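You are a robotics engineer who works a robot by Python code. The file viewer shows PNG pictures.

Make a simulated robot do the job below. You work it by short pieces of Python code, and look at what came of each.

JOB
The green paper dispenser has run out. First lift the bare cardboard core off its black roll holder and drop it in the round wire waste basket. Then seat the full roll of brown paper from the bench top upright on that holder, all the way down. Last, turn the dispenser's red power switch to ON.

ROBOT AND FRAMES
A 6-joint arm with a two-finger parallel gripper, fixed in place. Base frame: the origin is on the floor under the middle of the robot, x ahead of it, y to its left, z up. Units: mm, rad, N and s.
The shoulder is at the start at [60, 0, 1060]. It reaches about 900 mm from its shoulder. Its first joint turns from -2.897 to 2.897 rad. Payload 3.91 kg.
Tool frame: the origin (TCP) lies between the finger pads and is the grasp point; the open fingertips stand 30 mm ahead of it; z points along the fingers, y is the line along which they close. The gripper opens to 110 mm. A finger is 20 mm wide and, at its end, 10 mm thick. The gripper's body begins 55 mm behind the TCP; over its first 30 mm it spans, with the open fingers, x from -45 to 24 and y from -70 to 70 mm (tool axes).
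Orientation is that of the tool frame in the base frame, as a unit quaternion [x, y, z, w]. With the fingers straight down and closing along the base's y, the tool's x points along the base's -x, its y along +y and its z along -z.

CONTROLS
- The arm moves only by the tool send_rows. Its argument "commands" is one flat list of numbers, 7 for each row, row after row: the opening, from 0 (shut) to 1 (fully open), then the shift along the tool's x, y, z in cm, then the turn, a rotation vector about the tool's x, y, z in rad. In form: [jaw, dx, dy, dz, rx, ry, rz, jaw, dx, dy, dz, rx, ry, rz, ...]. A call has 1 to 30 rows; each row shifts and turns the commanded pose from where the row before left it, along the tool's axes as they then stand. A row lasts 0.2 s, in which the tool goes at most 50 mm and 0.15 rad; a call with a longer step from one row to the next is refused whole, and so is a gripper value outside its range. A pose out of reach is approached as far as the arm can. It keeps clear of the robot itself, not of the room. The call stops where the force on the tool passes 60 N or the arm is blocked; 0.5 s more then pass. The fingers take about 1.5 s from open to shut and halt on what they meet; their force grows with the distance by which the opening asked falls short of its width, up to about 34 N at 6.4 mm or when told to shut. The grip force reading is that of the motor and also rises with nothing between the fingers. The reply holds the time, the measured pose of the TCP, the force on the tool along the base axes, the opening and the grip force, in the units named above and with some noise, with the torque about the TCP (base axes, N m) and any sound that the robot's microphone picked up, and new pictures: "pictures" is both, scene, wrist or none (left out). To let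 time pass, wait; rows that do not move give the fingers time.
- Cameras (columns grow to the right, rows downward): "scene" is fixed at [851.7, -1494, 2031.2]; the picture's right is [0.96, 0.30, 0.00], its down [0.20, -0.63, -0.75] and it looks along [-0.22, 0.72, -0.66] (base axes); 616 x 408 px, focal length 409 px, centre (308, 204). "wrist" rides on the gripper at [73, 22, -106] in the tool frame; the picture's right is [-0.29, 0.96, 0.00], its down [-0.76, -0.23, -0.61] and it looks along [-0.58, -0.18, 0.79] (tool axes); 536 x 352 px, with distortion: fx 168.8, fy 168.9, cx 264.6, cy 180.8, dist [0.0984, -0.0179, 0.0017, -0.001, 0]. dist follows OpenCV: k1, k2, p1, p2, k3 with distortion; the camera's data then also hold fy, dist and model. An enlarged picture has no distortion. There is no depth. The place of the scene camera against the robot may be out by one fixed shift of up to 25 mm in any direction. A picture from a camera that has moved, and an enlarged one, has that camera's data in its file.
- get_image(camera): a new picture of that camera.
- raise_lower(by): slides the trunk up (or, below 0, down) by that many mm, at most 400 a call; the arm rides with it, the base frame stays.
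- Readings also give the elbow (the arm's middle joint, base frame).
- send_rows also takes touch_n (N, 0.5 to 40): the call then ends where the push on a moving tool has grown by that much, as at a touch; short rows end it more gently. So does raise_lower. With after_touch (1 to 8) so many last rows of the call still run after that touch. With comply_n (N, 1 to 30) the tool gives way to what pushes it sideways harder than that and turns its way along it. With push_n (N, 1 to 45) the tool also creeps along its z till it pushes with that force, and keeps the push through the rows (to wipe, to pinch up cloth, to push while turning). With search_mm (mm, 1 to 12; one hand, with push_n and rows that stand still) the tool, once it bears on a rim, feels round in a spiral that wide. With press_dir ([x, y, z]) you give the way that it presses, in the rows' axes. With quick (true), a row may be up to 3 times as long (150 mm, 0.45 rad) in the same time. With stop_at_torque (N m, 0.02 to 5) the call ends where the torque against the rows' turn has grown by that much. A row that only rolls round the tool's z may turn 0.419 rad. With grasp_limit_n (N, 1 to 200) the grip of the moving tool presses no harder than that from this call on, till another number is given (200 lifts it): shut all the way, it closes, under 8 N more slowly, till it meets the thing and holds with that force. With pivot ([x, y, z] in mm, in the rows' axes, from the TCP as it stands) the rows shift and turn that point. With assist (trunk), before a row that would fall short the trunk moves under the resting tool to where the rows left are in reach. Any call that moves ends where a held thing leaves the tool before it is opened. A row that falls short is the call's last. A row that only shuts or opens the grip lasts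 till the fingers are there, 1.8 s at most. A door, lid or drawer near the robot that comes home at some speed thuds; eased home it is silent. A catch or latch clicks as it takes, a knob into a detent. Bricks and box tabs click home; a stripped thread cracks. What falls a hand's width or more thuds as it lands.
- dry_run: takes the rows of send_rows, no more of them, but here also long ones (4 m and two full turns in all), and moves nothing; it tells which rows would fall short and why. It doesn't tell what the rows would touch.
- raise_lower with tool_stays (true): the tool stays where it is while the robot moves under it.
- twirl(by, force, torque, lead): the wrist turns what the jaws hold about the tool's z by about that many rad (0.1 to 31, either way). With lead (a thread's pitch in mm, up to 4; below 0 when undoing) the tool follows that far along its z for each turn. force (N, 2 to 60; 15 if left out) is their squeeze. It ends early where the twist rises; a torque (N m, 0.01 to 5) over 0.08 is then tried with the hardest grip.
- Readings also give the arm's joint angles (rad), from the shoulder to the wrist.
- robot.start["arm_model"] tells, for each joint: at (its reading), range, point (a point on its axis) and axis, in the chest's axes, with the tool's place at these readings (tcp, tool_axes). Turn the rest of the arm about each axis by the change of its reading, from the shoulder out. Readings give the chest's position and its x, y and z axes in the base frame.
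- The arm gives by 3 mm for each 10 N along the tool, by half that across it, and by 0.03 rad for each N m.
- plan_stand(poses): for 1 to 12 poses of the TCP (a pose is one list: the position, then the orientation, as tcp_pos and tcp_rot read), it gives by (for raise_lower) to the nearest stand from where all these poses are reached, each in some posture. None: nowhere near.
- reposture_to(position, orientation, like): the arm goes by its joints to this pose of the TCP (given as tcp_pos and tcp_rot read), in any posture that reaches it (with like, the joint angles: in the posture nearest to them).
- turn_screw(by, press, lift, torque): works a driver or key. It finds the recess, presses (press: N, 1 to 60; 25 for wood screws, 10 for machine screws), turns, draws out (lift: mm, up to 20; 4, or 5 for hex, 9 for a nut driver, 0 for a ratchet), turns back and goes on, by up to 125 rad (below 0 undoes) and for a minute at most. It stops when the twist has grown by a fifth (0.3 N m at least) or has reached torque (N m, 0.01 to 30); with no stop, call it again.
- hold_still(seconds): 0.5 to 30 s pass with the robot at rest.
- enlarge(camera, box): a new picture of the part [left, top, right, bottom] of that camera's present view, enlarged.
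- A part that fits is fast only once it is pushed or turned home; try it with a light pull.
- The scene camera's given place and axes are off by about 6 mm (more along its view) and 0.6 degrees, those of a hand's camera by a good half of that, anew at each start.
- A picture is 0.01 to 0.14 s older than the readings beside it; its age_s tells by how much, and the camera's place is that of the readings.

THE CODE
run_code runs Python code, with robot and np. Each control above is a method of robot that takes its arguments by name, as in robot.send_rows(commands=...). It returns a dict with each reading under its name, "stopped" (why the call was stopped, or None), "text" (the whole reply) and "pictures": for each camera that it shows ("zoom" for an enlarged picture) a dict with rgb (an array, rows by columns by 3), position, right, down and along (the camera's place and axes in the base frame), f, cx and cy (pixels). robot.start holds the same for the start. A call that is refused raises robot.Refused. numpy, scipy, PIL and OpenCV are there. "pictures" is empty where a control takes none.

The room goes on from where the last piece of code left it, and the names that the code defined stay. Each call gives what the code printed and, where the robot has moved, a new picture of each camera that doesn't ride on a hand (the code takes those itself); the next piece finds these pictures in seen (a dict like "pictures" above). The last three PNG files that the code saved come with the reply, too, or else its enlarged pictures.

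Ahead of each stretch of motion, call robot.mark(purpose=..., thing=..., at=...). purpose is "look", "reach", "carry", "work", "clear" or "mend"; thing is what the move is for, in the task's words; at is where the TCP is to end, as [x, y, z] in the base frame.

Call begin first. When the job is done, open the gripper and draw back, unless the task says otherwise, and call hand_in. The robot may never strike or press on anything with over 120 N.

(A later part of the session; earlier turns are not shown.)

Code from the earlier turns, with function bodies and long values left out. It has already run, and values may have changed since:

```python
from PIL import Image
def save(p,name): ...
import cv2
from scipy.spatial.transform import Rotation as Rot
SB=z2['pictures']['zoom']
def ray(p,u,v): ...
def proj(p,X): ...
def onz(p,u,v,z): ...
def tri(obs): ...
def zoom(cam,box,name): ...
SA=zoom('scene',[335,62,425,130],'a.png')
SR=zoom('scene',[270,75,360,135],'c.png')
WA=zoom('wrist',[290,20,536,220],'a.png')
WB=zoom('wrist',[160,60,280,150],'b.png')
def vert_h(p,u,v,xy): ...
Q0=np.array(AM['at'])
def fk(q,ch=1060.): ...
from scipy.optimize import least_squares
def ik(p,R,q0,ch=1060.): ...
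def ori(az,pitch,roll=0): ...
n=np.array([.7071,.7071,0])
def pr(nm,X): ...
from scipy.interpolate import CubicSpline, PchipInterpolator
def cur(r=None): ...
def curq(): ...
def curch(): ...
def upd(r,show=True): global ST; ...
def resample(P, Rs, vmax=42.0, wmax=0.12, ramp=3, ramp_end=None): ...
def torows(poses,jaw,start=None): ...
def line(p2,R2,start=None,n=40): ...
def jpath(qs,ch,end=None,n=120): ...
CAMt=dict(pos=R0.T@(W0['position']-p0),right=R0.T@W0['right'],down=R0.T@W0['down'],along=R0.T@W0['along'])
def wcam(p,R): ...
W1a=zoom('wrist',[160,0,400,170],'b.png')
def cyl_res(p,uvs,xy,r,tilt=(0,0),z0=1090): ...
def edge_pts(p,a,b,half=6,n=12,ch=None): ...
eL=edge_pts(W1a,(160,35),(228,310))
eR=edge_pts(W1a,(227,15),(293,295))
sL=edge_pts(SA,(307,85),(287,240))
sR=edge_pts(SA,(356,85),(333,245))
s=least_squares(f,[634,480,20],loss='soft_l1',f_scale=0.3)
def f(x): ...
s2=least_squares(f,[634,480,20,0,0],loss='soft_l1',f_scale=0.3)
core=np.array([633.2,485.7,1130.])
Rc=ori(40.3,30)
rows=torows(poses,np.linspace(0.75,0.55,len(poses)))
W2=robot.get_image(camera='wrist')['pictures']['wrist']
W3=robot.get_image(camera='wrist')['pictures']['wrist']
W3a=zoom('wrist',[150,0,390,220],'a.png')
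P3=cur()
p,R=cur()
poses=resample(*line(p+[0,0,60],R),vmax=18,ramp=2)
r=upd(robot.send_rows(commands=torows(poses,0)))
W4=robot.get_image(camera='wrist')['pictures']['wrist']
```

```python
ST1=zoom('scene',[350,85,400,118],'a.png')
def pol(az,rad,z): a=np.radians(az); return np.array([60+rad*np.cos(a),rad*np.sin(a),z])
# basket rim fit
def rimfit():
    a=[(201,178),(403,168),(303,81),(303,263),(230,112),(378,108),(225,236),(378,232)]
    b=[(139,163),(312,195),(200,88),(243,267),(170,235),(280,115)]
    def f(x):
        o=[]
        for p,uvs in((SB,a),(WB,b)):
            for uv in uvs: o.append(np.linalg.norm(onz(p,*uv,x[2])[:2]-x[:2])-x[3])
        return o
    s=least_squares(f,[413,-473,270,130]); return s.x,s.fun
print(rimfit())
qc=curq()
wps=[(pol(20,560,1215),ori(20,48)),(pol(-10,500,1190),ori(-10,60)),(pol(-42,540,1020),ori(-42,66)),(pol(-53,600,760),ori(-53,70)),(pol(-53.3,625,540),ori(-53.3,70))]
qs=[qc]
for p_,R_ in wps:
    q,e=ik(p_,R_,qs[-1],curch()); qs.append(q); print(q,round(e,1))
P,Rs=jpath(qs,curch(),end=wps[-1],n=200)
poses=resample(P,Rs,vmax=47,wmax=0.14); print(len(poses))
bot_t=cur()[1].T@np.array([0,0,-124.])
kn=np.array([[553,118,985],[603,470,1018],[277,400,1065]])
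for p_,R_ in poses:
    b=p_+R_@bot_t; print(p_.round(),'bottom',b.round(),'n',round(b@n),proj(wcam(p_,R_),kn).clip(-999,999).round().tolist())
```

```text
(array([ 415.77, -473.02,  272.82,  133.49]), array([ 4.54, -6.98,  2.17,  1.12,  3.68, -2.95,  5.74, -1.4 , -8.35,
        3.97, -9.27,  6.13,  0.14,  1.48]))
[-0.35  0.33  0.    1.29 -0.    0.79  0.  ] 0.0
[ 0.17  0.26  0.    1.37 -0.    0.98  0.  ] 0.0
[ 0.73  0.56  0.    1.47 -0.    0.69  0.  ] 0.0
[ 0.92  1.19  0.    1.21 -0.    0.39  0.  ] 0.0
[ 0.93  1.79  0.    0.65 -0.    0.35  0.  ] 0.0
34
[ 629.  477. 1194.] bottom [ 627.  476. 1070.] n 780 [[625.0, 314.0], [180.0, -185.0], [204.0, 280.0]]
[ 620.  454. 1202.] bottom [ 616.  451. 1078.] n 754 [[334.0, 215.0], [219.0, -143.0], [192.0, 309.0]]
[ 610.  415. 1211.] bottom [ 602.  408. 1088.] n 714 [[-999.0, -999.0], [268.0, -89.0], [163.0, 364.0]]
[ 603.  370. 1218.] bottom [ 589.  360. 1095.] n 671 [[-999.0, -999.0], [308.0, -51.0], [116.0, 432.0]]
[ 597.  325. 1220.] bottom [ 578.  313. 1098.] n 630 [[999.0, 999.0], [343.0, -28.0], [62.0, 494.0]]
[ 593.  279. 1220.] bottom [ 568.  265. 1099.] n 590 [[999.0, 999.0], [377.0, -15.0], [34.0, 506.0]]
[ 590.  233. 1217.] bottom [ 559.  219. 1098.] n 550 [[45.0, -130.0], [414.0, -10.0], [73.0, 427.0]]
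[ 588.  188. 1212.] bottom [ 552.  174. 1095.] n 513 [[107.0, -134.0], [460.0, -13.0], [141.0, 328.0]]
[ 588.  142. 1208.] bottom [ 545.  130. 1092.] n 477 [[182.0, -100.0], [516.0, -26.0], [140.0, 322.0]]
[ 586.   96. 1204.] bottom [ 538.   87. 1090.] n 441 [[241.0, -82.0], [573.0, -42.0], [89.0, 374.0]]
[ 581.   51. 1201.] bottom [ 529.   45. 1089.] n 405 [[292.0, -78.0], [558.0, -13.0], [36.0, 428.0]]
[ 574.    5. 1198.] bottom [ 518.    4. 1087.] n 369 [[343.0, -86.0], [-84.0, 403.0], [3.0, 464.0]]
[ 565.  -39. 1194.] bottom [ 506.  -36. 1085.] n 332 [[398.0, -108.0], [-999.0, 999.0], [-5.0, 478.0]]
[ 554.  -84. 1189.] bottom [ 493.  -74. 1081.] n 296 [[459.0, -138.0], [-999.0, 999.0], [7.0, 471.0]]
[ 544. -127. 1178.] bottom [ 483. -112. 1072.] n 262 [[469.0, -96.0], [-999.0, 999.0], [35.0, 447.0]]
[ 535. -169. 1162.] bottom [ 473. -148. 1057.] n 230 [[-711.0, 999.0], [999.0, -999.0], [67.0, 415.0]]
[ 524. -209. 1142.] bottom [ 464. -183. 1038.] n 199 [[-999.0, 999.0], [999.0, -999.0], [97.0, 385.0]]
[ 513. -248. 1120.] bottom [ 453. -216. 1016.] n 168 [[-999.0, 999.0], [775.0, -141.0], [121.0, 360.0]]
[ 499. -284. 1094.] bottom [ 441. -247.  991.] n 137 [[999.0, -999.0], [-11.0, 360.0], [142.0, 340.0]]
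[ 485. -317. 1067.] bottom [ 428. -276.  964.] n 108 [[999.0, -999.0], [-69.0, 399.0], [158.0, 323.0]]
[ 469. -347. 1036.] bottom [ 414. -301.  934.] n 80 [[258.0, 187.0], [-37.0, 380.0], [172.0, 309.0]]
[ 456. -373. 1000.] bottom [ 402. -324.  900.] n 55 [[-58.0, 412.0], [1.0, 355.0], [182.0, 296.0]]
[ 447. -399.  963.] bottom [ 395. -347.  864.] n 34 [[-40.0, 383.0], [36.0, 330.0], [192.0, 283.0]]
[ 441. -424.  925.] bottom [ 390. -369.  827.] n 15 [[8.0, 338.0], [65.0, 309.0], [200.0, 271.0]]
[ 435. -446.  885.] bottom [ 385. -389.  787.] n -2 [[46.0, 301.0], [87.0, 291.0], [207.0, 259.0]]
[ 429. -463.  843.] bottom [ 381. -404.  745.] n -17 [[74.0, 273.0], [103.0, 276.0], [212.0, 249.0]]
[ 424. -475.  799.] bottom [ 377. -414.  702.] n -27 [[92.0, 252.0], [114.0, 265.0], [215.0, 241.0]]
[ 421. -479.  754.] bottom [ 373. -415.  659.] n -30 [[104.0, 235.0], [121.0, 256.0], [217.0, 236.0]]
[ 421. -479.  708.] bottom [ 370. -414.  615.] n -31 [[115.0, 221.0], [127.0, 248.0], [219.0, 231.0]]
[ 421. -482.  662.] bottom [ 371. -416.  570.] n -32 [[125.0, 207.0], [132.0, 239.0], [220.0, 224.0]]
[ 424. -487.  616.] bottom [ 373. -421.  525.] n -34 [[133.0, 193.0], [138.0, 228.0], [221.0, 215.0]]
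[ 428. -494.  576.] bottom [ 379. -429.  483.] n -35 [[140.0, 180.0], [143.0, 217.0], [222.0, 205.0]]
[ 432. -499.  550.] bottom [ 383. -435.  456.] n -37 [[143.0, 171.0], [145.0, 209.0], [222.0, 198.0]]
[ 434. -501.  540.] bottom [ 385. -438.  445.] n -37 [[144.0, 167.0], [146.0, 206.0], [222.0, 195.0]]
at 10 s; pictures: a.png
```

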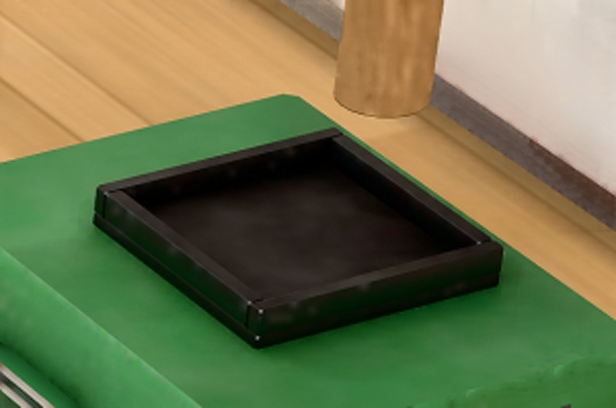

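```python
wps=[(pol(18,555,1205),ori(18,46)),(pol(-14,500,1160),ori(-14,58)),(pol(-42,545,960),ori(-42,64)),(pol(-52,600,740),ori(-52,67)),(pol(-53.2,622,580),ori(-53.2,68))]
qs=[curq()]
for p_,R_ in wps:
    q,e=ik(p_,R_,qs[-1],curch()); qs.append(q)
P,Rs=jpath(qs,curch(),end=wps[-1],n=200)
poses=resample(P,Rs,vmax=49,wmax=0.14,ramp=2.3); print(len(poses))
for p_,R_ in poses[::2]:
    b=p_+R_@bot_t; print(p_.round(),'bottom',b.round(),'n',round(b@n))
rows=torows(poses,0)
if len(poses)<=30:
    d=robot.dry_run(commands=rows)['text']; print(d)
    if 'every row' in d:
        robot.mark(purpose='carry',thing='bare cardboard core to the wire waste basket',at=[432,-498,360])
        r=upd(robot.send_rows(commands=rows))
        W5=robot.get_image(camera='wrist')['pictures']['wrist']; save(W5,'a.png')
        SB2=zoom('scene',[200,220,400,390],'b.png')
```

```text
30
[ 627.  474. 1196.] bottom [ 626.  473. 1072.] n 777
[ 608.  394. 1216.] bottom [ 600.  387. 1093.] n 698
[ 596.  297. 1221.] bottom [ 579.  287. 1099.] n 612
[ 590.  201. 1209.] bottom [ 562.  189. 1089.] n 531
[ 589.  105. 1189.] bottom [ 548.   96. 1072.] n 456
[ 580.    9. 1175.] bottom [ 529.    7. 1061.] n 379
[ 557.  -85. 1163.] bottom [ 501.  -77. 1053.] n 300
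[ 532. -176. 1141.] bottom [ 476. -156. 1032.] n 226
[ 514. -257. 1089.] bottom [ 460. -227.  982.] n 164
[ 491. -324. 1022.] bottom [ 438. -285.  916.] n 108
[ 460. -372.  943.] bottom [ 408. -325.  841.] n 59
[ 442. -422.  861.] bottom [ 392. -369.  760.] n 17
[ 433. -465.  774.] bottom [ 386. -409.  674.] n -16
[ 427. -480.  678.] bottom [ 379. -419.  581.] n -28
[ 431. -495.  594.] bottom [ 384. -434.  497.] n -36
every row is in reach
t: 17.0
tcp_pos: [438.9, -501.0, 580.4]
tcp_rot: [0.439, 0.877, -0.085, 0.174]
wrist_force: [0.5, -0.4, -0.3]
torque: [-0.02, 0.0, 0.01]
width: 38.6
grip_force: 13.1
joint angles: [0.923, 1.669, 0.0, 0.808, 0.007, 0.272, -0.003]
elbow: [281.5, -290.1, 1053.2]
joints allow a turn about the tool's z of: [2.967, -2.967]
trunk travel left (down, up): [-500.0, 90.0]
chest position: [1.3, -1.3, 1059.7]
chest axes: [[1.0, 0.0, -0.0007], [0.0, 1.0, 0.0008], [0.0007, -0.0008, 1.0]] 
stopped: None
at 17 s; pictures: scene, a.png, b.png
```

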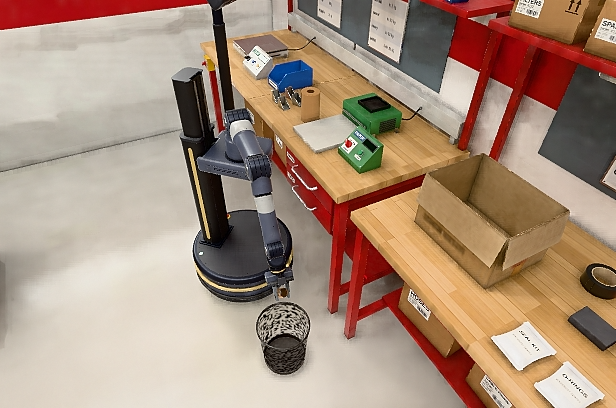

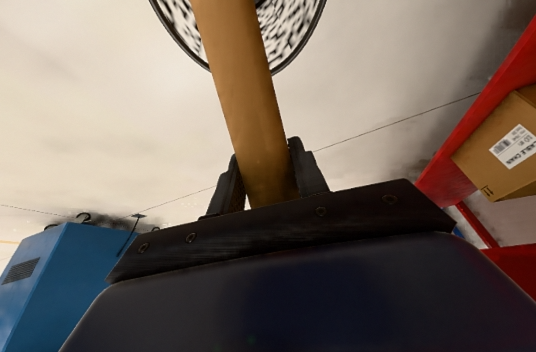

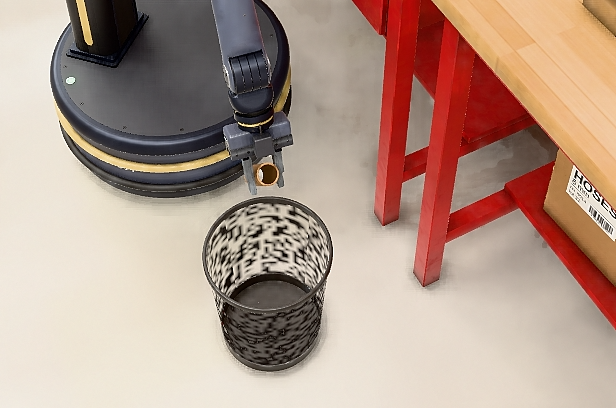

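```python
for uv in [(121,0),(165,33),(212,73),(272,75),(305,45),(326,0)]:
    X=onz(W5,*uv,273); print(X, np.linalg.norm(X[:2]-[415,-473]))
p,R=cur(); b=p+R@bot_t; print('core bottom',b,'mid',p+R@bot_t*44/124)
robot.mark(purpose='carry',thing='bare cardboard core into the wire waste basket',at=[439,-501,350])
r=upd(robot.raise_lower(by=-230))
W6=robot.get_image(camera='wrist')['pictures']['wrist']; save(W6,'a.png')
SB2=zoom('scene',[220,280,350,390],'b.png')
```

```text
[ 276.64 -548.98  273.  ] 157.8517513655584
[ 327.48 -567.47  273.  ] 128.78272554442705
[ 403.5  -603.26  273.  ] 130.7670229520084
[ 521.27 -567.82  273.  ] 142.42459441347302
[ 560.68 -502.13  273.  ] 148.5671862496971
[ 560.66 -443.66  273.  ] 148.5833423842633
core bottom [ 393.16 -440.94  482.03] mid [ 422.67 -479.69  545.5 ]
t: 20.1
tcp_pos: [438.9, -500.0, 352.2]
tcp_rot: [0.439, 0.877, -0.085, 0.174]
wrist_force: [-0.3, -0.1, -0.5]
torque: [-0.02, 0.0, -0.01]
width: 38.6
grip_force: 13.1
joint angles: [0.923, 1.67, 0.0, 0.806, 0.009, 0.272, -0.003]
elbow: [280.2, -290.1, 823.4]
trunk travel left (down, up): [-270.0, 320.0]
chest position: [0.4, -0.7, 831.4]
chest axes: [[1.0, 0.0, -0.0007], [0.0, 1.0, 0.0008], [0.0007, -0.0008, 1.0]] 
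stopped: None
at 20 s; pictures: scene, a.png, b.png
```

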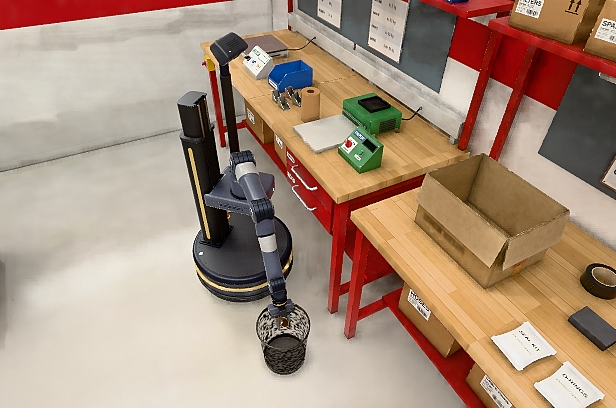

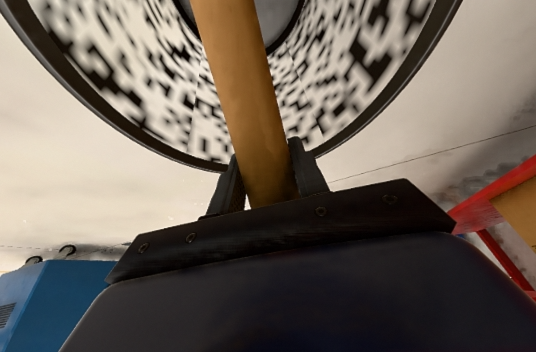

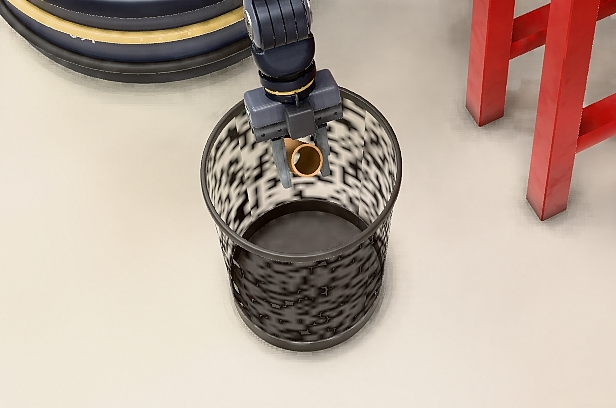

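```python
robot.mark(purpose='clear',thing='bare cardboard core',at=[439,-500,580])
r=upd(robot.send_rows(commands=[1,0,0,0,0,0,0],grasp_limit_n=200))
W7=robot.get_image(camera='wrist')['pictures']['wrist']; save(W7,'a.png')
r=upd(robot.raise_lower(by=228))
SB3=zoom('scene',[220,280,350,390],'b.png')
W8=robot.get_image(camera='wrist')['pictures']['wrist']; save(W8,'c.png')
```

```text
t: 21.2
tcp_pos: [438.7, -500.6, 352.3]
tcp_rot: [0.439, 0.877, -0.085, 0.173]
wrist_force: [1.2, 0.7, -0.7]
mean force: [-0.11, -0.22, -0.15]
torque: [0.01, 0.03, 0.0]
width: 110.0
grip_force: 0.1
joint angles: [0.923, 1.674, 0.0, 0.801, 0.009, 0.278, -0.003]
elbow: [281.2, -292.8, 827.4]
joints allow a turn about the tool's z of: [2.967, -2.967]
trunk travel left (down, up): [-270.0, 320.0]
chest position: [0.4, -0.7, 831.4]
chest axes: [[1.0, 0.0, -0.0007], [0.0, 1.0, 0.0008], [0.0007, -0.0008, 1.0]]
heard: thud 
stopped: None
t: 24.5
tcp_pos: [439.6, -501.3, 578.8]
tcp_rot: [0.439, 0.877, -0.085, 0.173]
wrist_force: [0.1, -0.6, 0.0]
torque: [-0.01, 0.01, -0.01]
width: 110.0
grip_force: 0.1
joint angles: [0.923, 1.67, 0.0, 0.803, 0.007, 0.278, -0.002]
elbow: [280.4, -291.7, 1053.3]
trunk travel left (down, up): [-498.0, 92.0]
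chest position: [0.1, -0.6, 1058.9]
chest axes: [[1.0, 0.0, -0.0007], [0.0, 1.0, 0.0008], [0.0007, -0.0008, 1.0]] 
stopped: None
at 24 s; pictures: scene, a.png, b.png, c.png
```

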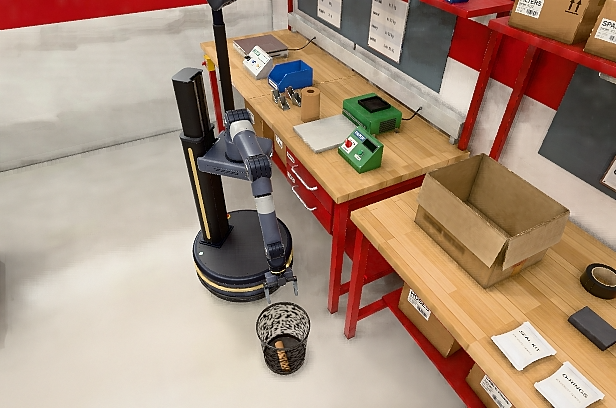

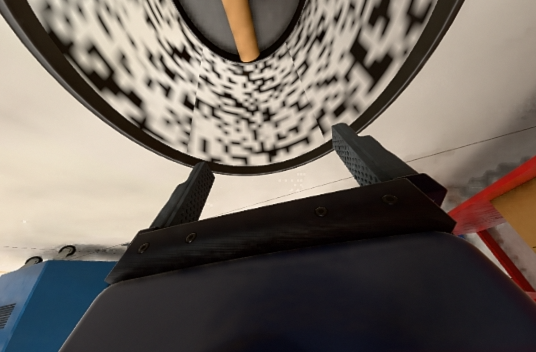

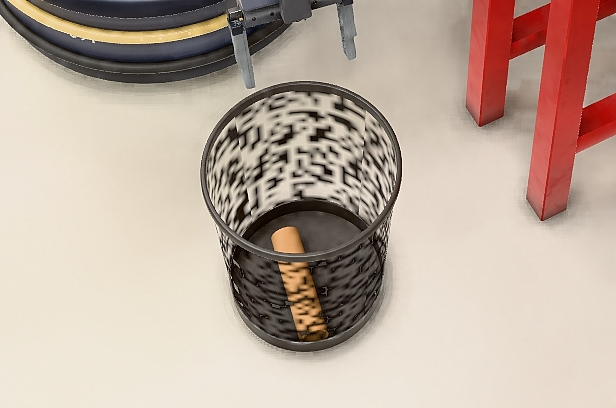

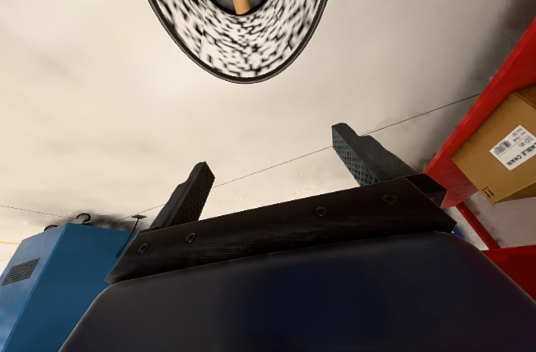

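```python
eL=edge_pts(W3a,(145,10),(205,225)); eR=edge_pts(W3a,(246,10),(293,200))
p3,R3=P3
s=least_squares(lambda x: cyl_res(W3a,np.r_[eL,eR],x[:2],20,x[2:],z0=1129.5),[634,485,0,0]); print(s.x,s.x[2:]*100,s.fun)
print('core axis in tool frame',R3.T@(np.array([s.x[0],s.x[1],1129.5])-p3))
print('cam in tool',CAMt)
def occl(uv): 
    u,v=uv; return v>283-(u-105)*0.36-45
for az,rad,z,pit in [(10,400,1160,55),(20,400,1160,55),(20,400,1170,50),(28,400,1160,52),(28,390,1150,48),(35,390,1150,50)]:
    c=wcam(pol(az,rad,z),ori(az,pit)); print(az,rad,z,pit,proj(c,np.array([[553,118,985],[617,64,975],[603,470,1018],[277,400,1065]])).clip(-999,999).round().tolist(), ik(pol(az,rad,z),ori(az,pit),Q0)[0])
```

```text
[634.31 489.67   0.     0.01] [0.42 1.5 ] [-0.02  0.03 -0.02  0.03 -0.02  0.03 -0.02 -0.07 -0.02  0.04 -0.02  0.04
  0.05  0.05 -0.16  0.04  0.03 -0.07  0.02  0.02  0.01  0.01  0.   -0.  ]
core axis in tool frame [-1.4   3.12  2.39]
cam in tool {'pos': array([  71.1,   23.2, -105. ]), 'right': array([-0.29,  0.96,  0.  ]), 'down': array([-0.76, -0.23, -0.61]), 'along': array([-0.58, -0.18,  0.79])}
10 400 1160 55 [[279.0, 90.0], [251.0, 118.0], [494.0, 83.0], [999.0, -999.0]] [-0.18 -0.03  0.    1.8  -0.    0.76  0.  ]
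20 400 1160 55 [[228.0, 106.0], [203.0, 127.0], [397.0, 124.0], [-999.0, 999.0]] [-0.35 -0.03  0.    1.8  -0.    0.76  0.  ]
20 400 1170 50 [[222.0, 89.0], [197.0, 112.0], [394.0, 107.0], [-999.0, 999.0]] [-0.35 -0.07  0.    1.83 -0.    0.68  0.  ]
28 400 1160 52 [[182.0, 106.0], [156.0, 125.0], [344.0, 137.0], [455.0, 45.0]] [-0.49 -0.05  0.    1.83 -0.    0.69 -0.  ]
28 390 1150 48 [[181.0, 108.0], [155.0, 124.0], [343.0, 132.0], [493.0, 31.0]] [-0.49 -0.09  0.    1.93 -0.    0.57 -0.  ]
35 390 1150 50 [[141.0, 115.0], [112.0, 129.0], [308.0, 149.0], [530.0, -8.0]] [-0.61 -0.08  0.    1.9   0.    0.62 -0.  ]
at 24 s; pictures: none, as the robot has not moved
```

```python
wps=[(pol(-50,560,800),ori(-50,65)),(pol(-32,470,1040),ori(-32,60)),(pol(-8,415,1145),ori(-8,57)),(pol(16,400,1160),ori(16,55))]
qs=[curq()]
for p_,R_ in wps:
    q,e=ik(p_,R_,qs[-1],curch()); qs.append(q)
P,Rs=jpath(qs,curch(),end=wps[-1],n=200)
poses=resample(P,Rs,vmax=47,wmax=0.14,ramp=2.5); print(len(poses))
for p_,R_ in poses[::2]: print(p_.round(),'n',round(p_@n))
rows=torows(poses,1)
d=robot.dry_run(commands=rows)['text']; print(d)
if 'every row' in d:
    robot.mark(purpose='reach',thing='full roll of brown paper',at=[277,400,1043])
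    r=upd(robot.send_rows(commands=rows))
    W9=robot.get_image(camera='wrist')['pictures']['wrist']; save(W9,'a.png'); P9=cur()
    W9k=zoom('wrist',[180,60,300,150],'b.png')
    W9h=zoom('wrist',[380,60,500,150],'c.png')
```

```text
22
[ 436. -497.  591.] n -43
[ 422. -468.  663.] n -32
[ 418. -439.  752.] n -15
[ 426. -415.  842.] n 7
[ 438. -365.  920.] n 52
[ 448. -301.  988.] n 104
[ 463. -235. 1053.] n 161
[ 470. -157. 1106.] n 221
[ 471.  -71. 1141.] n 283
[ 467.   21. 1159.] n 345
[ 449.   98. 1161.] n 386
every row is in reach
t: 30.1
tcp_pos: [443.3, 111.1, 1159.3]
tcp_rot: [-0.132, 0.944, 0.041, 0.3]
wrist_force: [0.0, 0.4, -0.3]
torque: [-0.01, 0.03, 0.02]
width: 110.0
grip_force: 0.1
joint angles: [-0.283, -0.035, 0.0, 1.801, -0.007, 0.761, 0.01]
elbow: [17.9, -10.9, 1422.2]
joints allow a turn about the tool's z of: [2.967, -2.967]
trunk travel left (down, up): [-498.0, 92.0]
chest position: [0.5, 0.7, 1058.0]
chest axes: [[1.0, 0.0, -0.0001], [0.0, 1.0, -0.0005], [0.0001, 0.0005, 1.0]] 
stopped: None
at 30 s; pictures: scene, a.png, b.png, c.png
```

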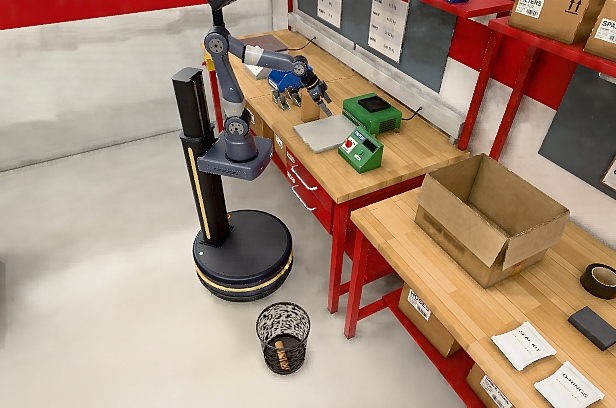

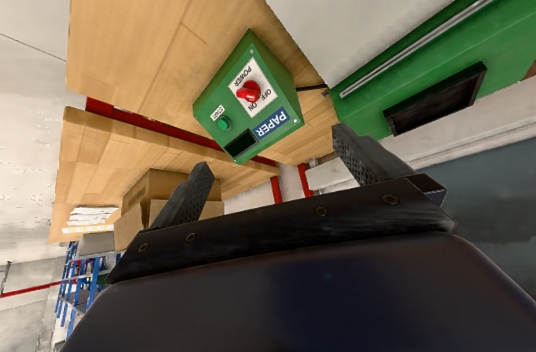

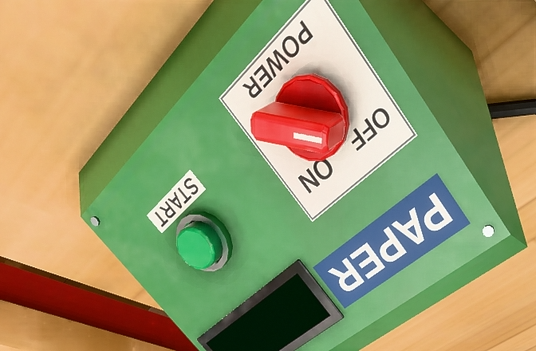

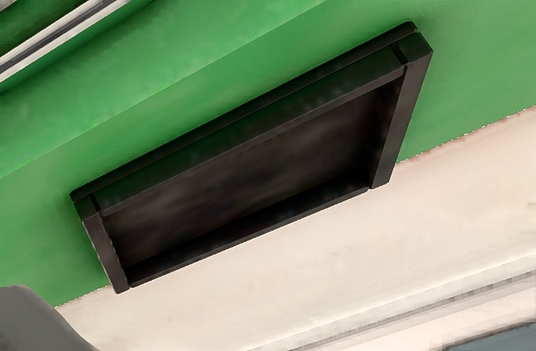

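```python
W9c=zoom('wrist',[160,15,370,175],'a.png')
W9n=zoom('wrist',[215,65,290,115],'b.png')
SC2=zoom('scene',[330,125,390,165],'c.png')
```

```text
at 30 s; pictures: a.png, b.png, c.png
```

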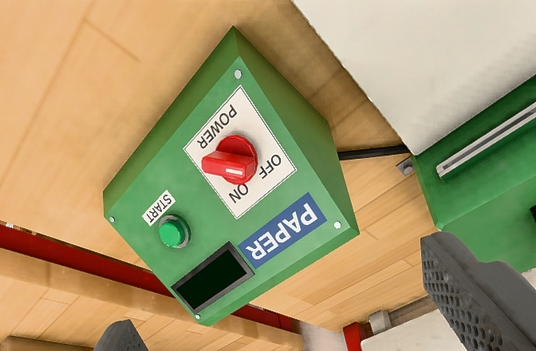

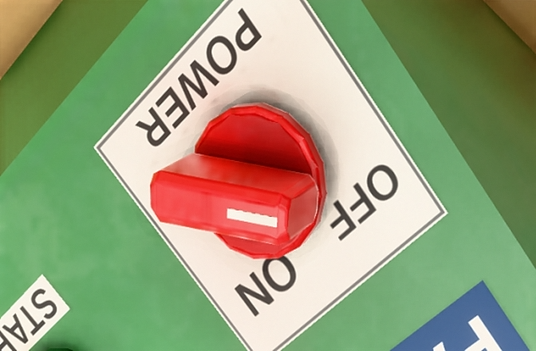

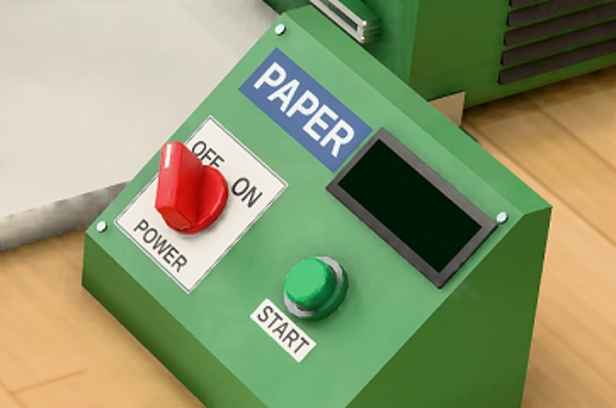

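```python
Rr=ori(61.5,50); g=np.array([277,400,1043.]); pre=g-110*Rr[:,2]
q,e=ik(pre,Rr,curq(),curch()); print(pre,q,e)
P,Rs=jpath([curq(),q],curch(),end=(pre,Rr))
poses=resample(P,Rs,vmax=45,wmax=0.13,ramp=2.5); print(len(poses))
rows=torows(poses,1)
d=robot.dry_run(commands=rows)['text']; print(d)
if 'every row' in d:
    robot.mark(purpose='reach',thing='full roll of brown paper',at=[277,400,1043])
    r=upd(robot.send_rows(commands=rows))
    W10=robot.get_image(camera='wrist')['pictures']['wrist']; save(W10,'a.png'); P10=cur()
    W10r=zoom('wrist',[150,0,380,180],'b.png')
    SR2=zoom('scene',[270,60,360,135],'c.png')
```

```text
[ 243.26  337.86 1127.26] [-1.07 -0.07  0.    1.96  0.    0.55 -0.  ] 0.00042558076789508964
10
every row is in reach
t: 32.6
tcp_pos: [242.7, 337.8, 1128.4]
tcp_rot: [-0.481, 0.808, 0.173, 0.292]
wrist_force: [0.5, -0.1, 0.3]
torque: [0.02, -0.03, 0.02]
width: 110.0
grip_force: 0.1
joint angles: [-1.077, -0.073, 0.0, 1.96, -0.007, 0.56, 0.009]
elbow: [29.7, -50.7, 1417.9]
joints allow a turn about the tool's z of: [2.967, -2.967]
trunk travel left (down, up): [-498.0, 92.0]
chest position: [0.3, 0.8, 1058.0]
chest axes: [[1.0, 0.0, 0.0001], [0.0, 1.0, -0.0007], [-0.0001, 0.0007, 1.0]] 
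stopped: None
at 33 s; pictures: scene, a.png, b.png, c.png
```

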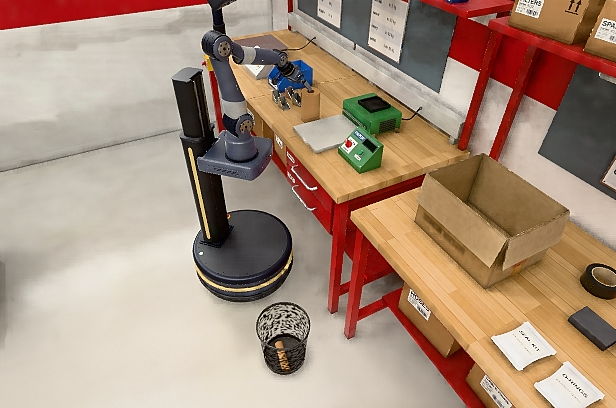

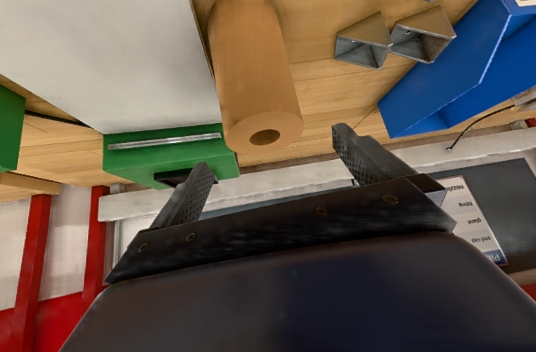

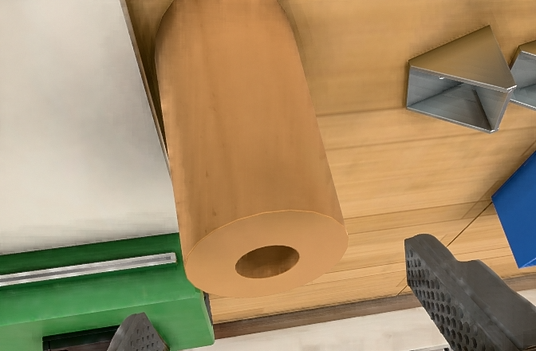

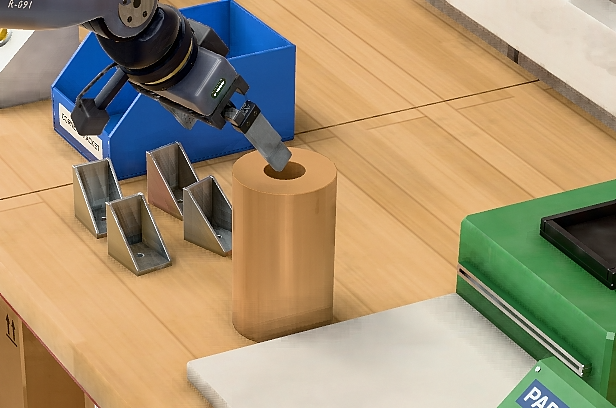

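```python
def crop(p,box,sc,name=None,marks=None):
    l,t,r_,b=box; im=Image.fromarray(p['rgb']).crop(box).resize(((r_-l)*sc,(b-t)*sc),Image.BICUBIC); return im
def sheet(items,name,half=20,sc=5,cols=6,gam=1.0):
    from PIL import ImageDraw
    W=2*half*sc; rows_=(len(items)+cols-1)//cols; S=Image.new('RGB',(W*cols,W*rows_))
    for i,(lab,p,u,v) in enumerate(items):
        M=np.array([[sc,0,W/2-sc*u],[0,sc,W/2-sc*v]],float)
        a=cv2.warpAffine(p['rgb'],M,(W,W),flags=cv2.INTER_CUBIC); a=(255*(a/255.)**gam).astype(np.uint8)
        im=Image.fromarray(a); d=ImageDraw.Draw(im); c=W/2
        for a_,b_ in (((c-12,c),(c-3,c)),((c+3,c),(c+12,c)),((c,c-12),(c,c-3)),((c,c+3),(c,c+12))): d.line([a_,b_],fill=(0,255,255))
        d.text((3,3),lab,fill=(255,255,0)); S.paste(im,((i%cols)*W,(i//cols)*W))
    S.save(name)
G=globals()
OBS={
'sTL':[('SC2',280,29),('W9k',488,231)],
'sBL':[('SC2',102,227),('W9c',238,74)],
'sTR':[('SC2',502,217),('W9c',198,317)],
'sBR':[('SC',274,317),('W9k',95,221),('WA',159,283)],
'pTL':[('SC2',210,116),('W9k',418,136)],
'pTR':[('SC2',288,184),('W9k',312,222)],
'pBR':[('SC2',189,294),('W9k',218,98)],
'btn':[('SC2',308,277),('W9k',193,247),('WA',198,282)],
'ha':[('ST1',97,187),('W9h',433,52)],
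'hb':[('ST1',258,309),('W9h',83,221),('WA',441,235)],
'hc':[('ST1',502,245),('W9h',116,294),('W1b',112,201),('W3a',130,93),('WA',494,273)],
'hd':[('ST1',335,128),('W9h',389,180),('W1b',435,52)],
'gl':[('SA',552,277),('WA',479,322),('W3a',170,155),('W1b',135,320)],
'hole':[('SR',278,110),('W10r',267,261)],
}
items=[(k+' '+nm,G[nm],u,v) for k,o in OBS.items() for nm,u,v in o]
sheet(items[:18],'a.png',gam=0.8); sheet(items[18:],'b.png',gam=0.55)
for nm,(p,R) in (('W3a',P3),('W9',P9),('W10',P10)): print(R.T@(G[nm]['position']-p), R.T@G[nm]['along'])
```

```text
[  72.05   22.63 -105.37] [-0.58 -0.17  0.79]
[  70.72   22.48 -105.  ] [-0.58 -0.18  0.79]
[  71.67   22.49 -105.27] [-0.58 -0.18  0.79]
at 33 s; pictures: a.png, b.png
```

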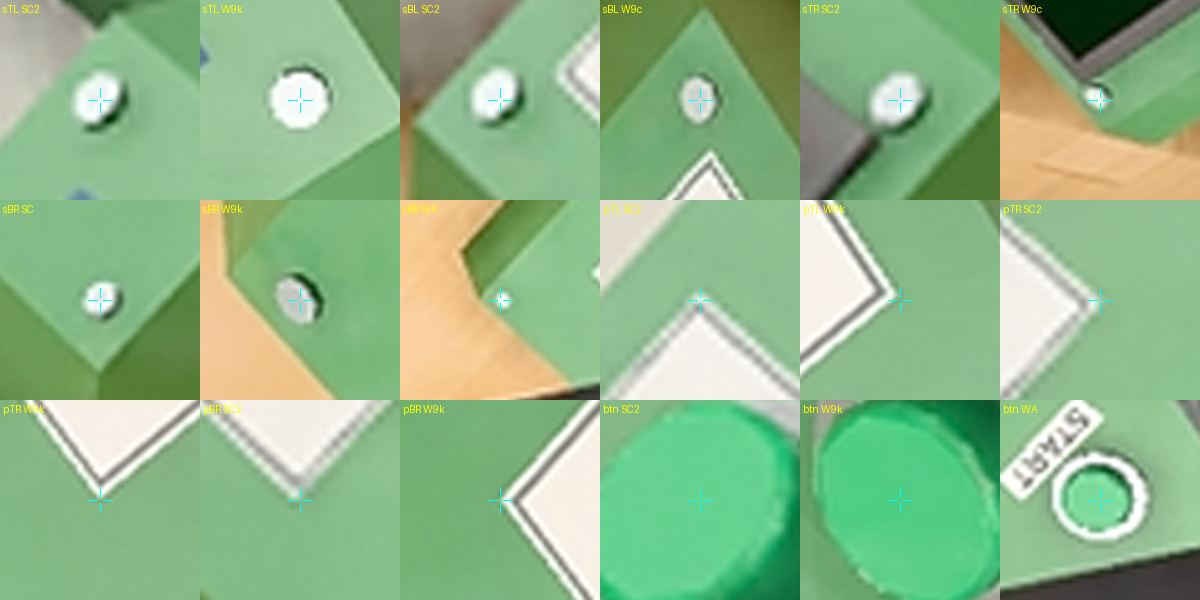

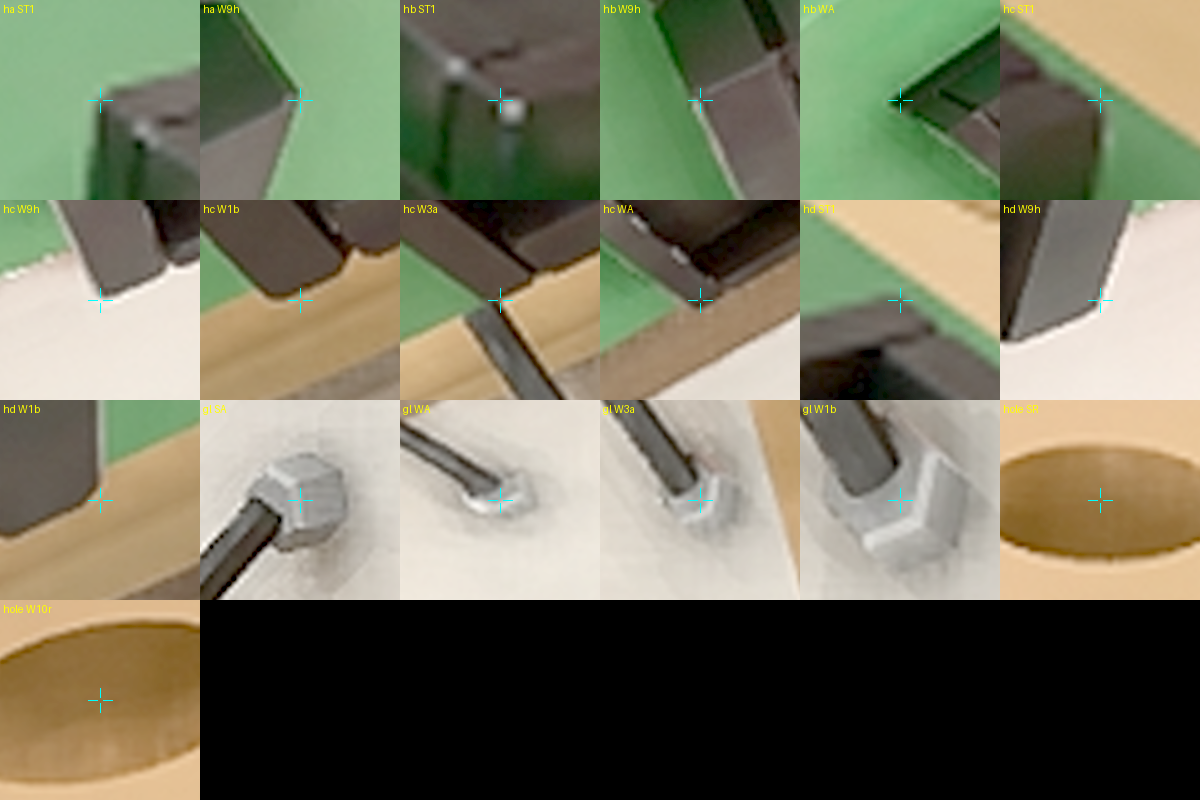

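```python
OBS.update({
'pTL':[('SC2',210,115.5),('W9k',417,134.5)],
'pTR':[('SC2',288,184),('W9k',312,221.5)],
'btn':[('SC2',306,279),('W9k',193.5,248.5),('WA',197.5,282)],
'hb':[('ST1',260,310.5),('W9h',82.5,221),('WA',451,242)],
'hc':[('ST1',503,246),('W9h',116,294),('W1b',107,201.5),('W3a',130,93),('WA',494,275)],
'hd':[('ST1',337,127),('W9h',389,181),('W1b',435,50)],
'gl':[('SA',546,280),('WA',477,320),('W3a',166.5,152),('W1b',129,315)],
'hole':[('SR',279,110.5),('W10r',267,261.5)],
'trayb':[('SR',494,265),('WA',521,71)],
})
CY={'core':[('W1a',np.r_[edge_pts(W1a,(160,35),(228,310),n=5),edge_pts(W1a,(227,15),(293,295),n=5)]),('SA',np.r_[edge_pts(SA,(307,85),(287,240),n=4),edge_pts(SA,(356,85),(334,235),n=4)])],
    'roll':[('W10r',np.r_[edge_pts(W10r,(158,75),(184,262),n=6,half=4),edge_pts(W10r,(298,40),(346,228),n=6,half=4)]),('SR',np.r_[edge_pts(SR,(214,120),(214,290),n=5,half=4),edge_pts(SR,(343,125),(339,280),n=5,half=4)])]}
heldE=np.r_[edge_pts(W3a,(145,10),(205,225),n=5),edge_pts(W3a,(246,10),(293,200),n=5)]
VIEW={'WA':0,'W1a':1,'W1b':1,'W3a':2,'W9k':3,'W9c':3,'W9h':3,'W9n':3,'W10r':4}
def adj(p,dp,dr,dv=None):
    C=np.c_[p['right'],p['down'],p['along']]; U,_,Vt=np.linalg.svd(C); C=U@Vt
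    pos=np.array(p['position'],float)+C@dp; C=C@Rot.from_rotvec(dr).as_matrix()
    if dv is not None: pos=pos+dv[:3]; C=Rot.from_rotvec(dv[3:]).as_matrix()@C
    c={k:v for k,v in p.items()}; c.update(position=pos,right=C[:,0],down=C[:,1],along=C[:,2]); return c
def solve():
    keys=list(OBS); X0=np.array([tri([(G[nm],u,v) for nm,u,v in OBS[k]])[0] for k in keys]); nv=max(VIEW.values())+1
    def unpack(x):
        cams={}
        for nm in set([o[0] for k in keys for o in OBS[k]]+[o[0] for k in CY for o in CY[k]]+['W3a']):
            if nm[0]=='W':
                dv=x[12+6*VIEW[nm]:18+6*VIEW[nm]]; cams[nm]=adj(G[nm],x[0:3],x[3:6]/1000,np.r_[dv[:3],dv[3:]/1000])
            else: cams[nm]=adj(G[nm],x[6:9],x[9:12]/1000)
        o=12+6*nv
        return cams,x[o:o+3],x[o+3:o+6],x[o+6:o+9],dict(zip(keys,x[o+9:].reshape(-1,3)))
    def f(x,det=False):
        cams,cc,rr,hh,X=unpack(x); res=[x[0:3]/3,x[3:6]/5,x[6:9]/10,x[9:12]/8,x[12:12+6*nv]/np.tile([.6,.6,.6,1.5,1.5,1.5],nv)]
        for k in keys:
            for nm,u,v in OBS[k]:
                e=(proj(cams[nm],X[k])[0]-[u,v]); res.append(e/1.0)
                if det: print(k,nm,e,end='; ')
        for k,c in (('core',cc),('roll',rr)):
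            for nm,E in CY[k]:
                e=cyl_res(cams[nm],E,c[:2],c[2]); res.append(e/(0.5 if nm[0]=='W' else 1.0))
                if det: print('\n',k,nm,e)
        res.append((X['hole'][:2]-rr[:2])/0.5)
        c=P3[0]+P3[1][:,2]*hh[0]; a=hh[1:]/100
        res.append(cyl_res(cams['W3a'],heldE,c[:2],cc[2],a,z0=c[2])/0.5)
        zs=np.array([X[k][2] for k in('ha','hb','hc','hd')]); res.append((zs-zs.mean())/0.3)
        res.append((X['ha']+X['hc']-X['hb']-X['hd'])/0.5); res.append([(np.linalg.norm(X['ha']-X['hc'])-np.linalg.norm(X['hb']-X['hd']))/0.7])
        return np.concatenate(res)
    x0=np.r_[np.zeros(12+6*nv),633,485,20,277,400,50,0,0,0,X0.ravel()]
    s=least_squares(f,x0,loss='soft_l1',f_scale=1.5); f(s.x,True)
    return s,unpack(s.x)
sol,(CAMS,cc,rr,hh,X)=solve()
print('\nwrist',sol.x[:6],'scene',sol.x[6:12]); print('core',cc,'roll',rr,'held',hh)
for k in X: print(k,X[k])
H=np.mean([X[k] for k in('ha','hb','hc','hd')],0); print('holder',H,np.linalg.norm(X['ha']-X['hb']),np.linalg.norm(X['hb']-X['hc']))
```

```text
sTL SC2 [ 0.08 -0.13]; sTL W9k [-0.1  -0.12]; sBL SC2 [ 0.35 -0.25]; sBL W9c [-0.35 -0.41]; sTR SC2 [-0.  0.]; sTR W9c [0.01 0.01]; sBR SC [ 0.25 -0.11]; sBR W9k [-0.32 -0.19]; sBR WA [0.82 0.12]; pTL SC2 [ 0.18 -0.21]; pTL W9k [-0.16 -0.19]; pTR SC2 [-0.07  0.07]; pTR W9k [0.07 0.08]; pBR SC2 [-0.05  0.04]; pBR W9k [0.04 0.04]; btn SC2 [-0.73  0.55]; btn W9k [0.92 0.57]; btn WA [-0.74  0.72]; ha ST1 [ 0.37 -1.02]; ha W9h [-0.27 -0.63]; hb ST1 [0.12 0.19]; hb W9h [-0.21 -0.68]; hb WA [ 0.07 -0.27]; hc ST1 [0.54 0.8 ]; hc W9h [0.84 0.21]; hc W1b [ 0.5  -0.33]; hc W3a [-0.51  0.43]; hc WA [-0.11  0.3 ]; hd ST1 [-1.77 -0.17]; hd W9h [-0.06  0.67]; hd W1b [-0.27  0.33]; gl SA [ 0.05 -0.45]; gl WA [-0.59 -0.23]; gl W3a [0.42 0.1 ]; gl W1b [-0.16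 -0.1 ]; hole SR [-0.66  0.32]; hole W10r [-0.33  0.34]; trayb SR [-0.2  0.3]; trayb WA [0.36 0.39]; 
 core W1a [ 0.05 -0.01 -0.07  0.01 -0.05  0.03 -0.01 -0.05 -0.09  0.02]

 core SA [-0.03 -0.08  0.08  0.24  0.15  0.04 -0.07  0.02]

 roll W10r [-0.06  0.16 -0.26 -0.04  0.01  0.06 -0.08  0.07  0.05  0.04  0.03 -0.67]

 roll SR [ 0.34  0.62  0.51 -0.98  1.68  0.24  0.2  -0.03 -0.08  0.08]

wrist [-1.74  1.92  1.99 -2.19  0.01 -1.47] scene [ 3.24  6.45 12.62  1.34  3.53 -8.95]
core [636.93 485.25  19.96] roll [283.68 401.13  49.66] held [5.1  0.87 1.79]
sTL [ 578.6   193.48 1017.21]
sBL [515.03 129.7  935.48]
sTR [ 703.9    69.15 1017.31]
sBR [639.48   5.24 935.97]
pTL [554.71 165.36 982.73]
pTR [601.53 118.74 983.13]
pBR [567.08  83.74 938.53]
btn [623.09  58.89 974.28]
ha [ 522.51  467.03 1018.41]
hb [ 608.79  380.95 1018.61]
hc [ 695.    467.35 1018.5 ]
hd [ 608.8   553.59 1018.29]
gl [839.69 530.   990.6 ]
hole [ 283.7   401.29 1060.85]
trayb [442.49 479.47 916.5 ]
holder [ 608.77  467.23 1018.45] 121.88091322595655 122.05006906192101
at 33 s; pictures: none, as the robot has not moved
```

```python
def spath(wps,n=100):
    p,R=cur(); ps=np.array([p]+[w[0] for w in wps]); RR=[R]+[w[1] for w in wps]
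    rv=np.array([Rot.from_matrix(x@R.T).as_rotvec() for x in RR])
    d=np.r_[0,np.cumsum(np.linalg.norm(np.diff(ps,axis=0),axis=1)+100*np.linalg.norm(np.diff(rv,axis=0),axis=1))]
    s=np.linspace(0,d[-1],n); Pp=PchipInterpolator(d,ps)(s); V=PchipInterpolator(d,rv)(s)
    return list(Pp),[Rot.from_rotvec(v).as_matrix()@R for v in V]
Rr=ori(60.9,50); g=np.array([283.7,401.1,1039.5])
P,Rs=spath([(g-78*Rr[:,2],Rr),(g-40*Rr[:,2],Rr),(g,Rr)])
poses=resample(P,Rs,vmax=18,ramp=2,ramp_end=3); print(len(poses))
robot.mark(purpose='reach',thing='full roll of brown paper',at=list(g))
r=upd(robot.send_rows(commands=torows(poses,1)))
W11=robot.get_image(camera='wrist')['pictures']['wrist']; save(W11,'a.png'); P11=cur()
W11r=zoom('wrist',[120,0,420,230],'b.png')
SR3=zoom('scene',[270,60,360,135],'c.png')
```

```text
9
t: 35.0
tcp_pos: [284.6, 402.4, 1039.2]
tcp_rot: [-0.476, 0.811, 0.174, 0.293]
wrist_force: [0.1, 0.5, 0.3]
torque: [0.0, -0.01, -0.04]
width: 110.0
grip_force: 0.0
joint angles: [-1.059, 0.278, 0.0, 1.913, 0.03, 0.253, -0.031]
elbow: [94.3, 57.4, 1418.2]
joints allow a turn about the tool's z of: [2.967, -2.967]
trunk travel left (down, up): [-498.0, 92.0]
chest position: [0.7, 0.8, 1059.1]
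chest axes: [[1.0, 0.0, -0.0001], [0.0, 1.0, -0.0011], [0.0001, 0.0011, 1.0]] 
stopped: None
at 35 s; pictures: scene, a.png, b.png, c.png
```

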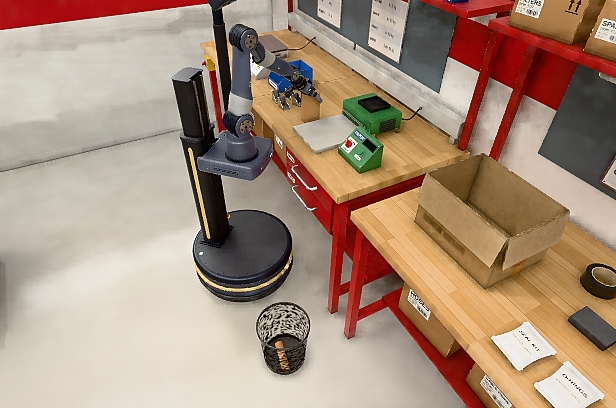

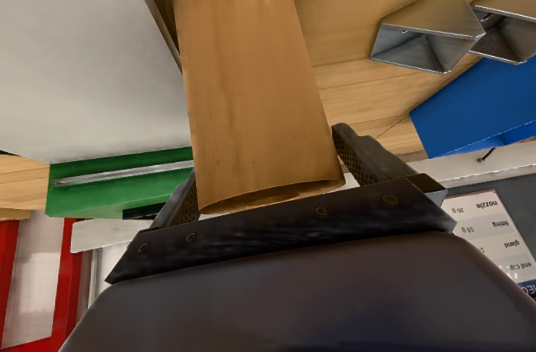

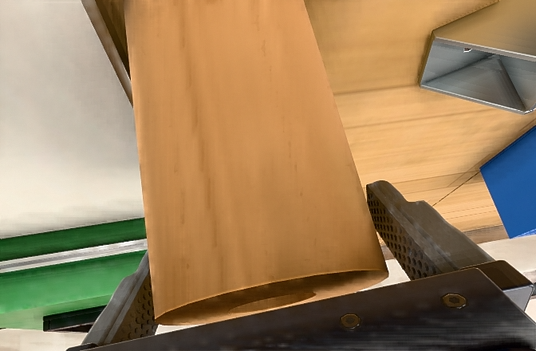

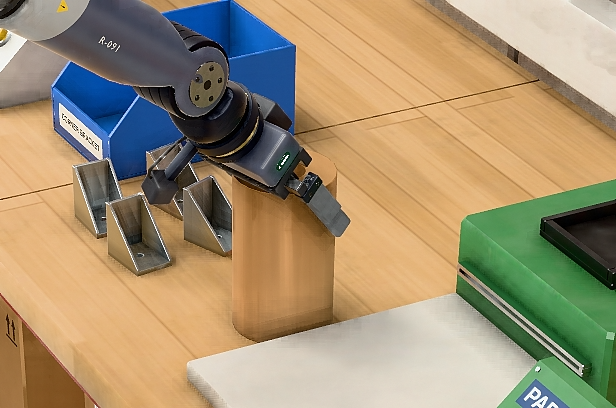

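```python
r=upd(robot.send_rows(commands=[0,0,0,0,0,0,0],grasp_limit_n=200))
W12r=zoom('wrist',[120,0,420,230],'a.png'); P12=cur()
def wc(p): return adj(p,sol.x[0:3],sol.x[3:6]/1000)
def sc(p): return adj(p,sol.x[6:9],sol.x[9:12]/1000)
def fitroll(p,aL,bL,aR,bR,PP):
    E=np.r_[edge_pts(p,aL,bL,half=5),edge_pts(p,aR,bR,half=5)]
    s=least_squares(lambda x: cyl_res(wc(p),E,x[:2],49.8,x[2:]/100,z0=PP[0][2]),[PP[0][0],PP[0][1],0,0],loss='soft_l1',f_scale=.2)
    print('axis at tcp height',s.x[:2],'tilt %',s.x[2:],'in tool',PP[1].T@(np.r_[s.x[:2],PP[0][2]]-PP[0]),'res',np.abs(s.fun).max().round(2)); return s.x
fitroll(W11r,(127,20),(153,300),(308,15),(384,258),P11)
fitroll(W12r,(127,20),(153,300),(308,15),(384,258),P12)
```

```text
t: 36.1
tcp_pos: [285.0, 402.3, 1039.7]
tcp_rot: [-0.476, 0.811, 0.174, 0.293]
wrist_force: [1.9, 0.4, 0.1]
mean force: [1.4, -0.22, 0.0]
torque: [0.02, -0.02, -0.03]
width: 99.6
grip_force: 34.3
joint angles: [-1.058, 0.278, 0.0, 1.911, 0.03, 0.255, -0.031]
elbow: [94.3, 57.4, 1418.2]
joints allow a turn about the tool's z of: [2.967, -2.967]
trunk travel left (down, up): [-498.0, 92.0]
chest position: [0.9, 0.9, 1059.1]
chest axes: [[1.0, 0.0, -0.0003], [0.0, 1.0, -0.0011], [0.0003, 0.0011, 1.0]] 
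stopped: None
axis at tcp height [284.61 401.19] tilt % [-0.17  0.03] in tool [ 0.81 -0.6  -0.68] res 0.93
axis at tcp height [283.26 402.22] tilt % [-0.01  0.12] in tool [ 0.7   1.48 -0.58] res 1.93
at 36 s; pictures: scene, a.png
```

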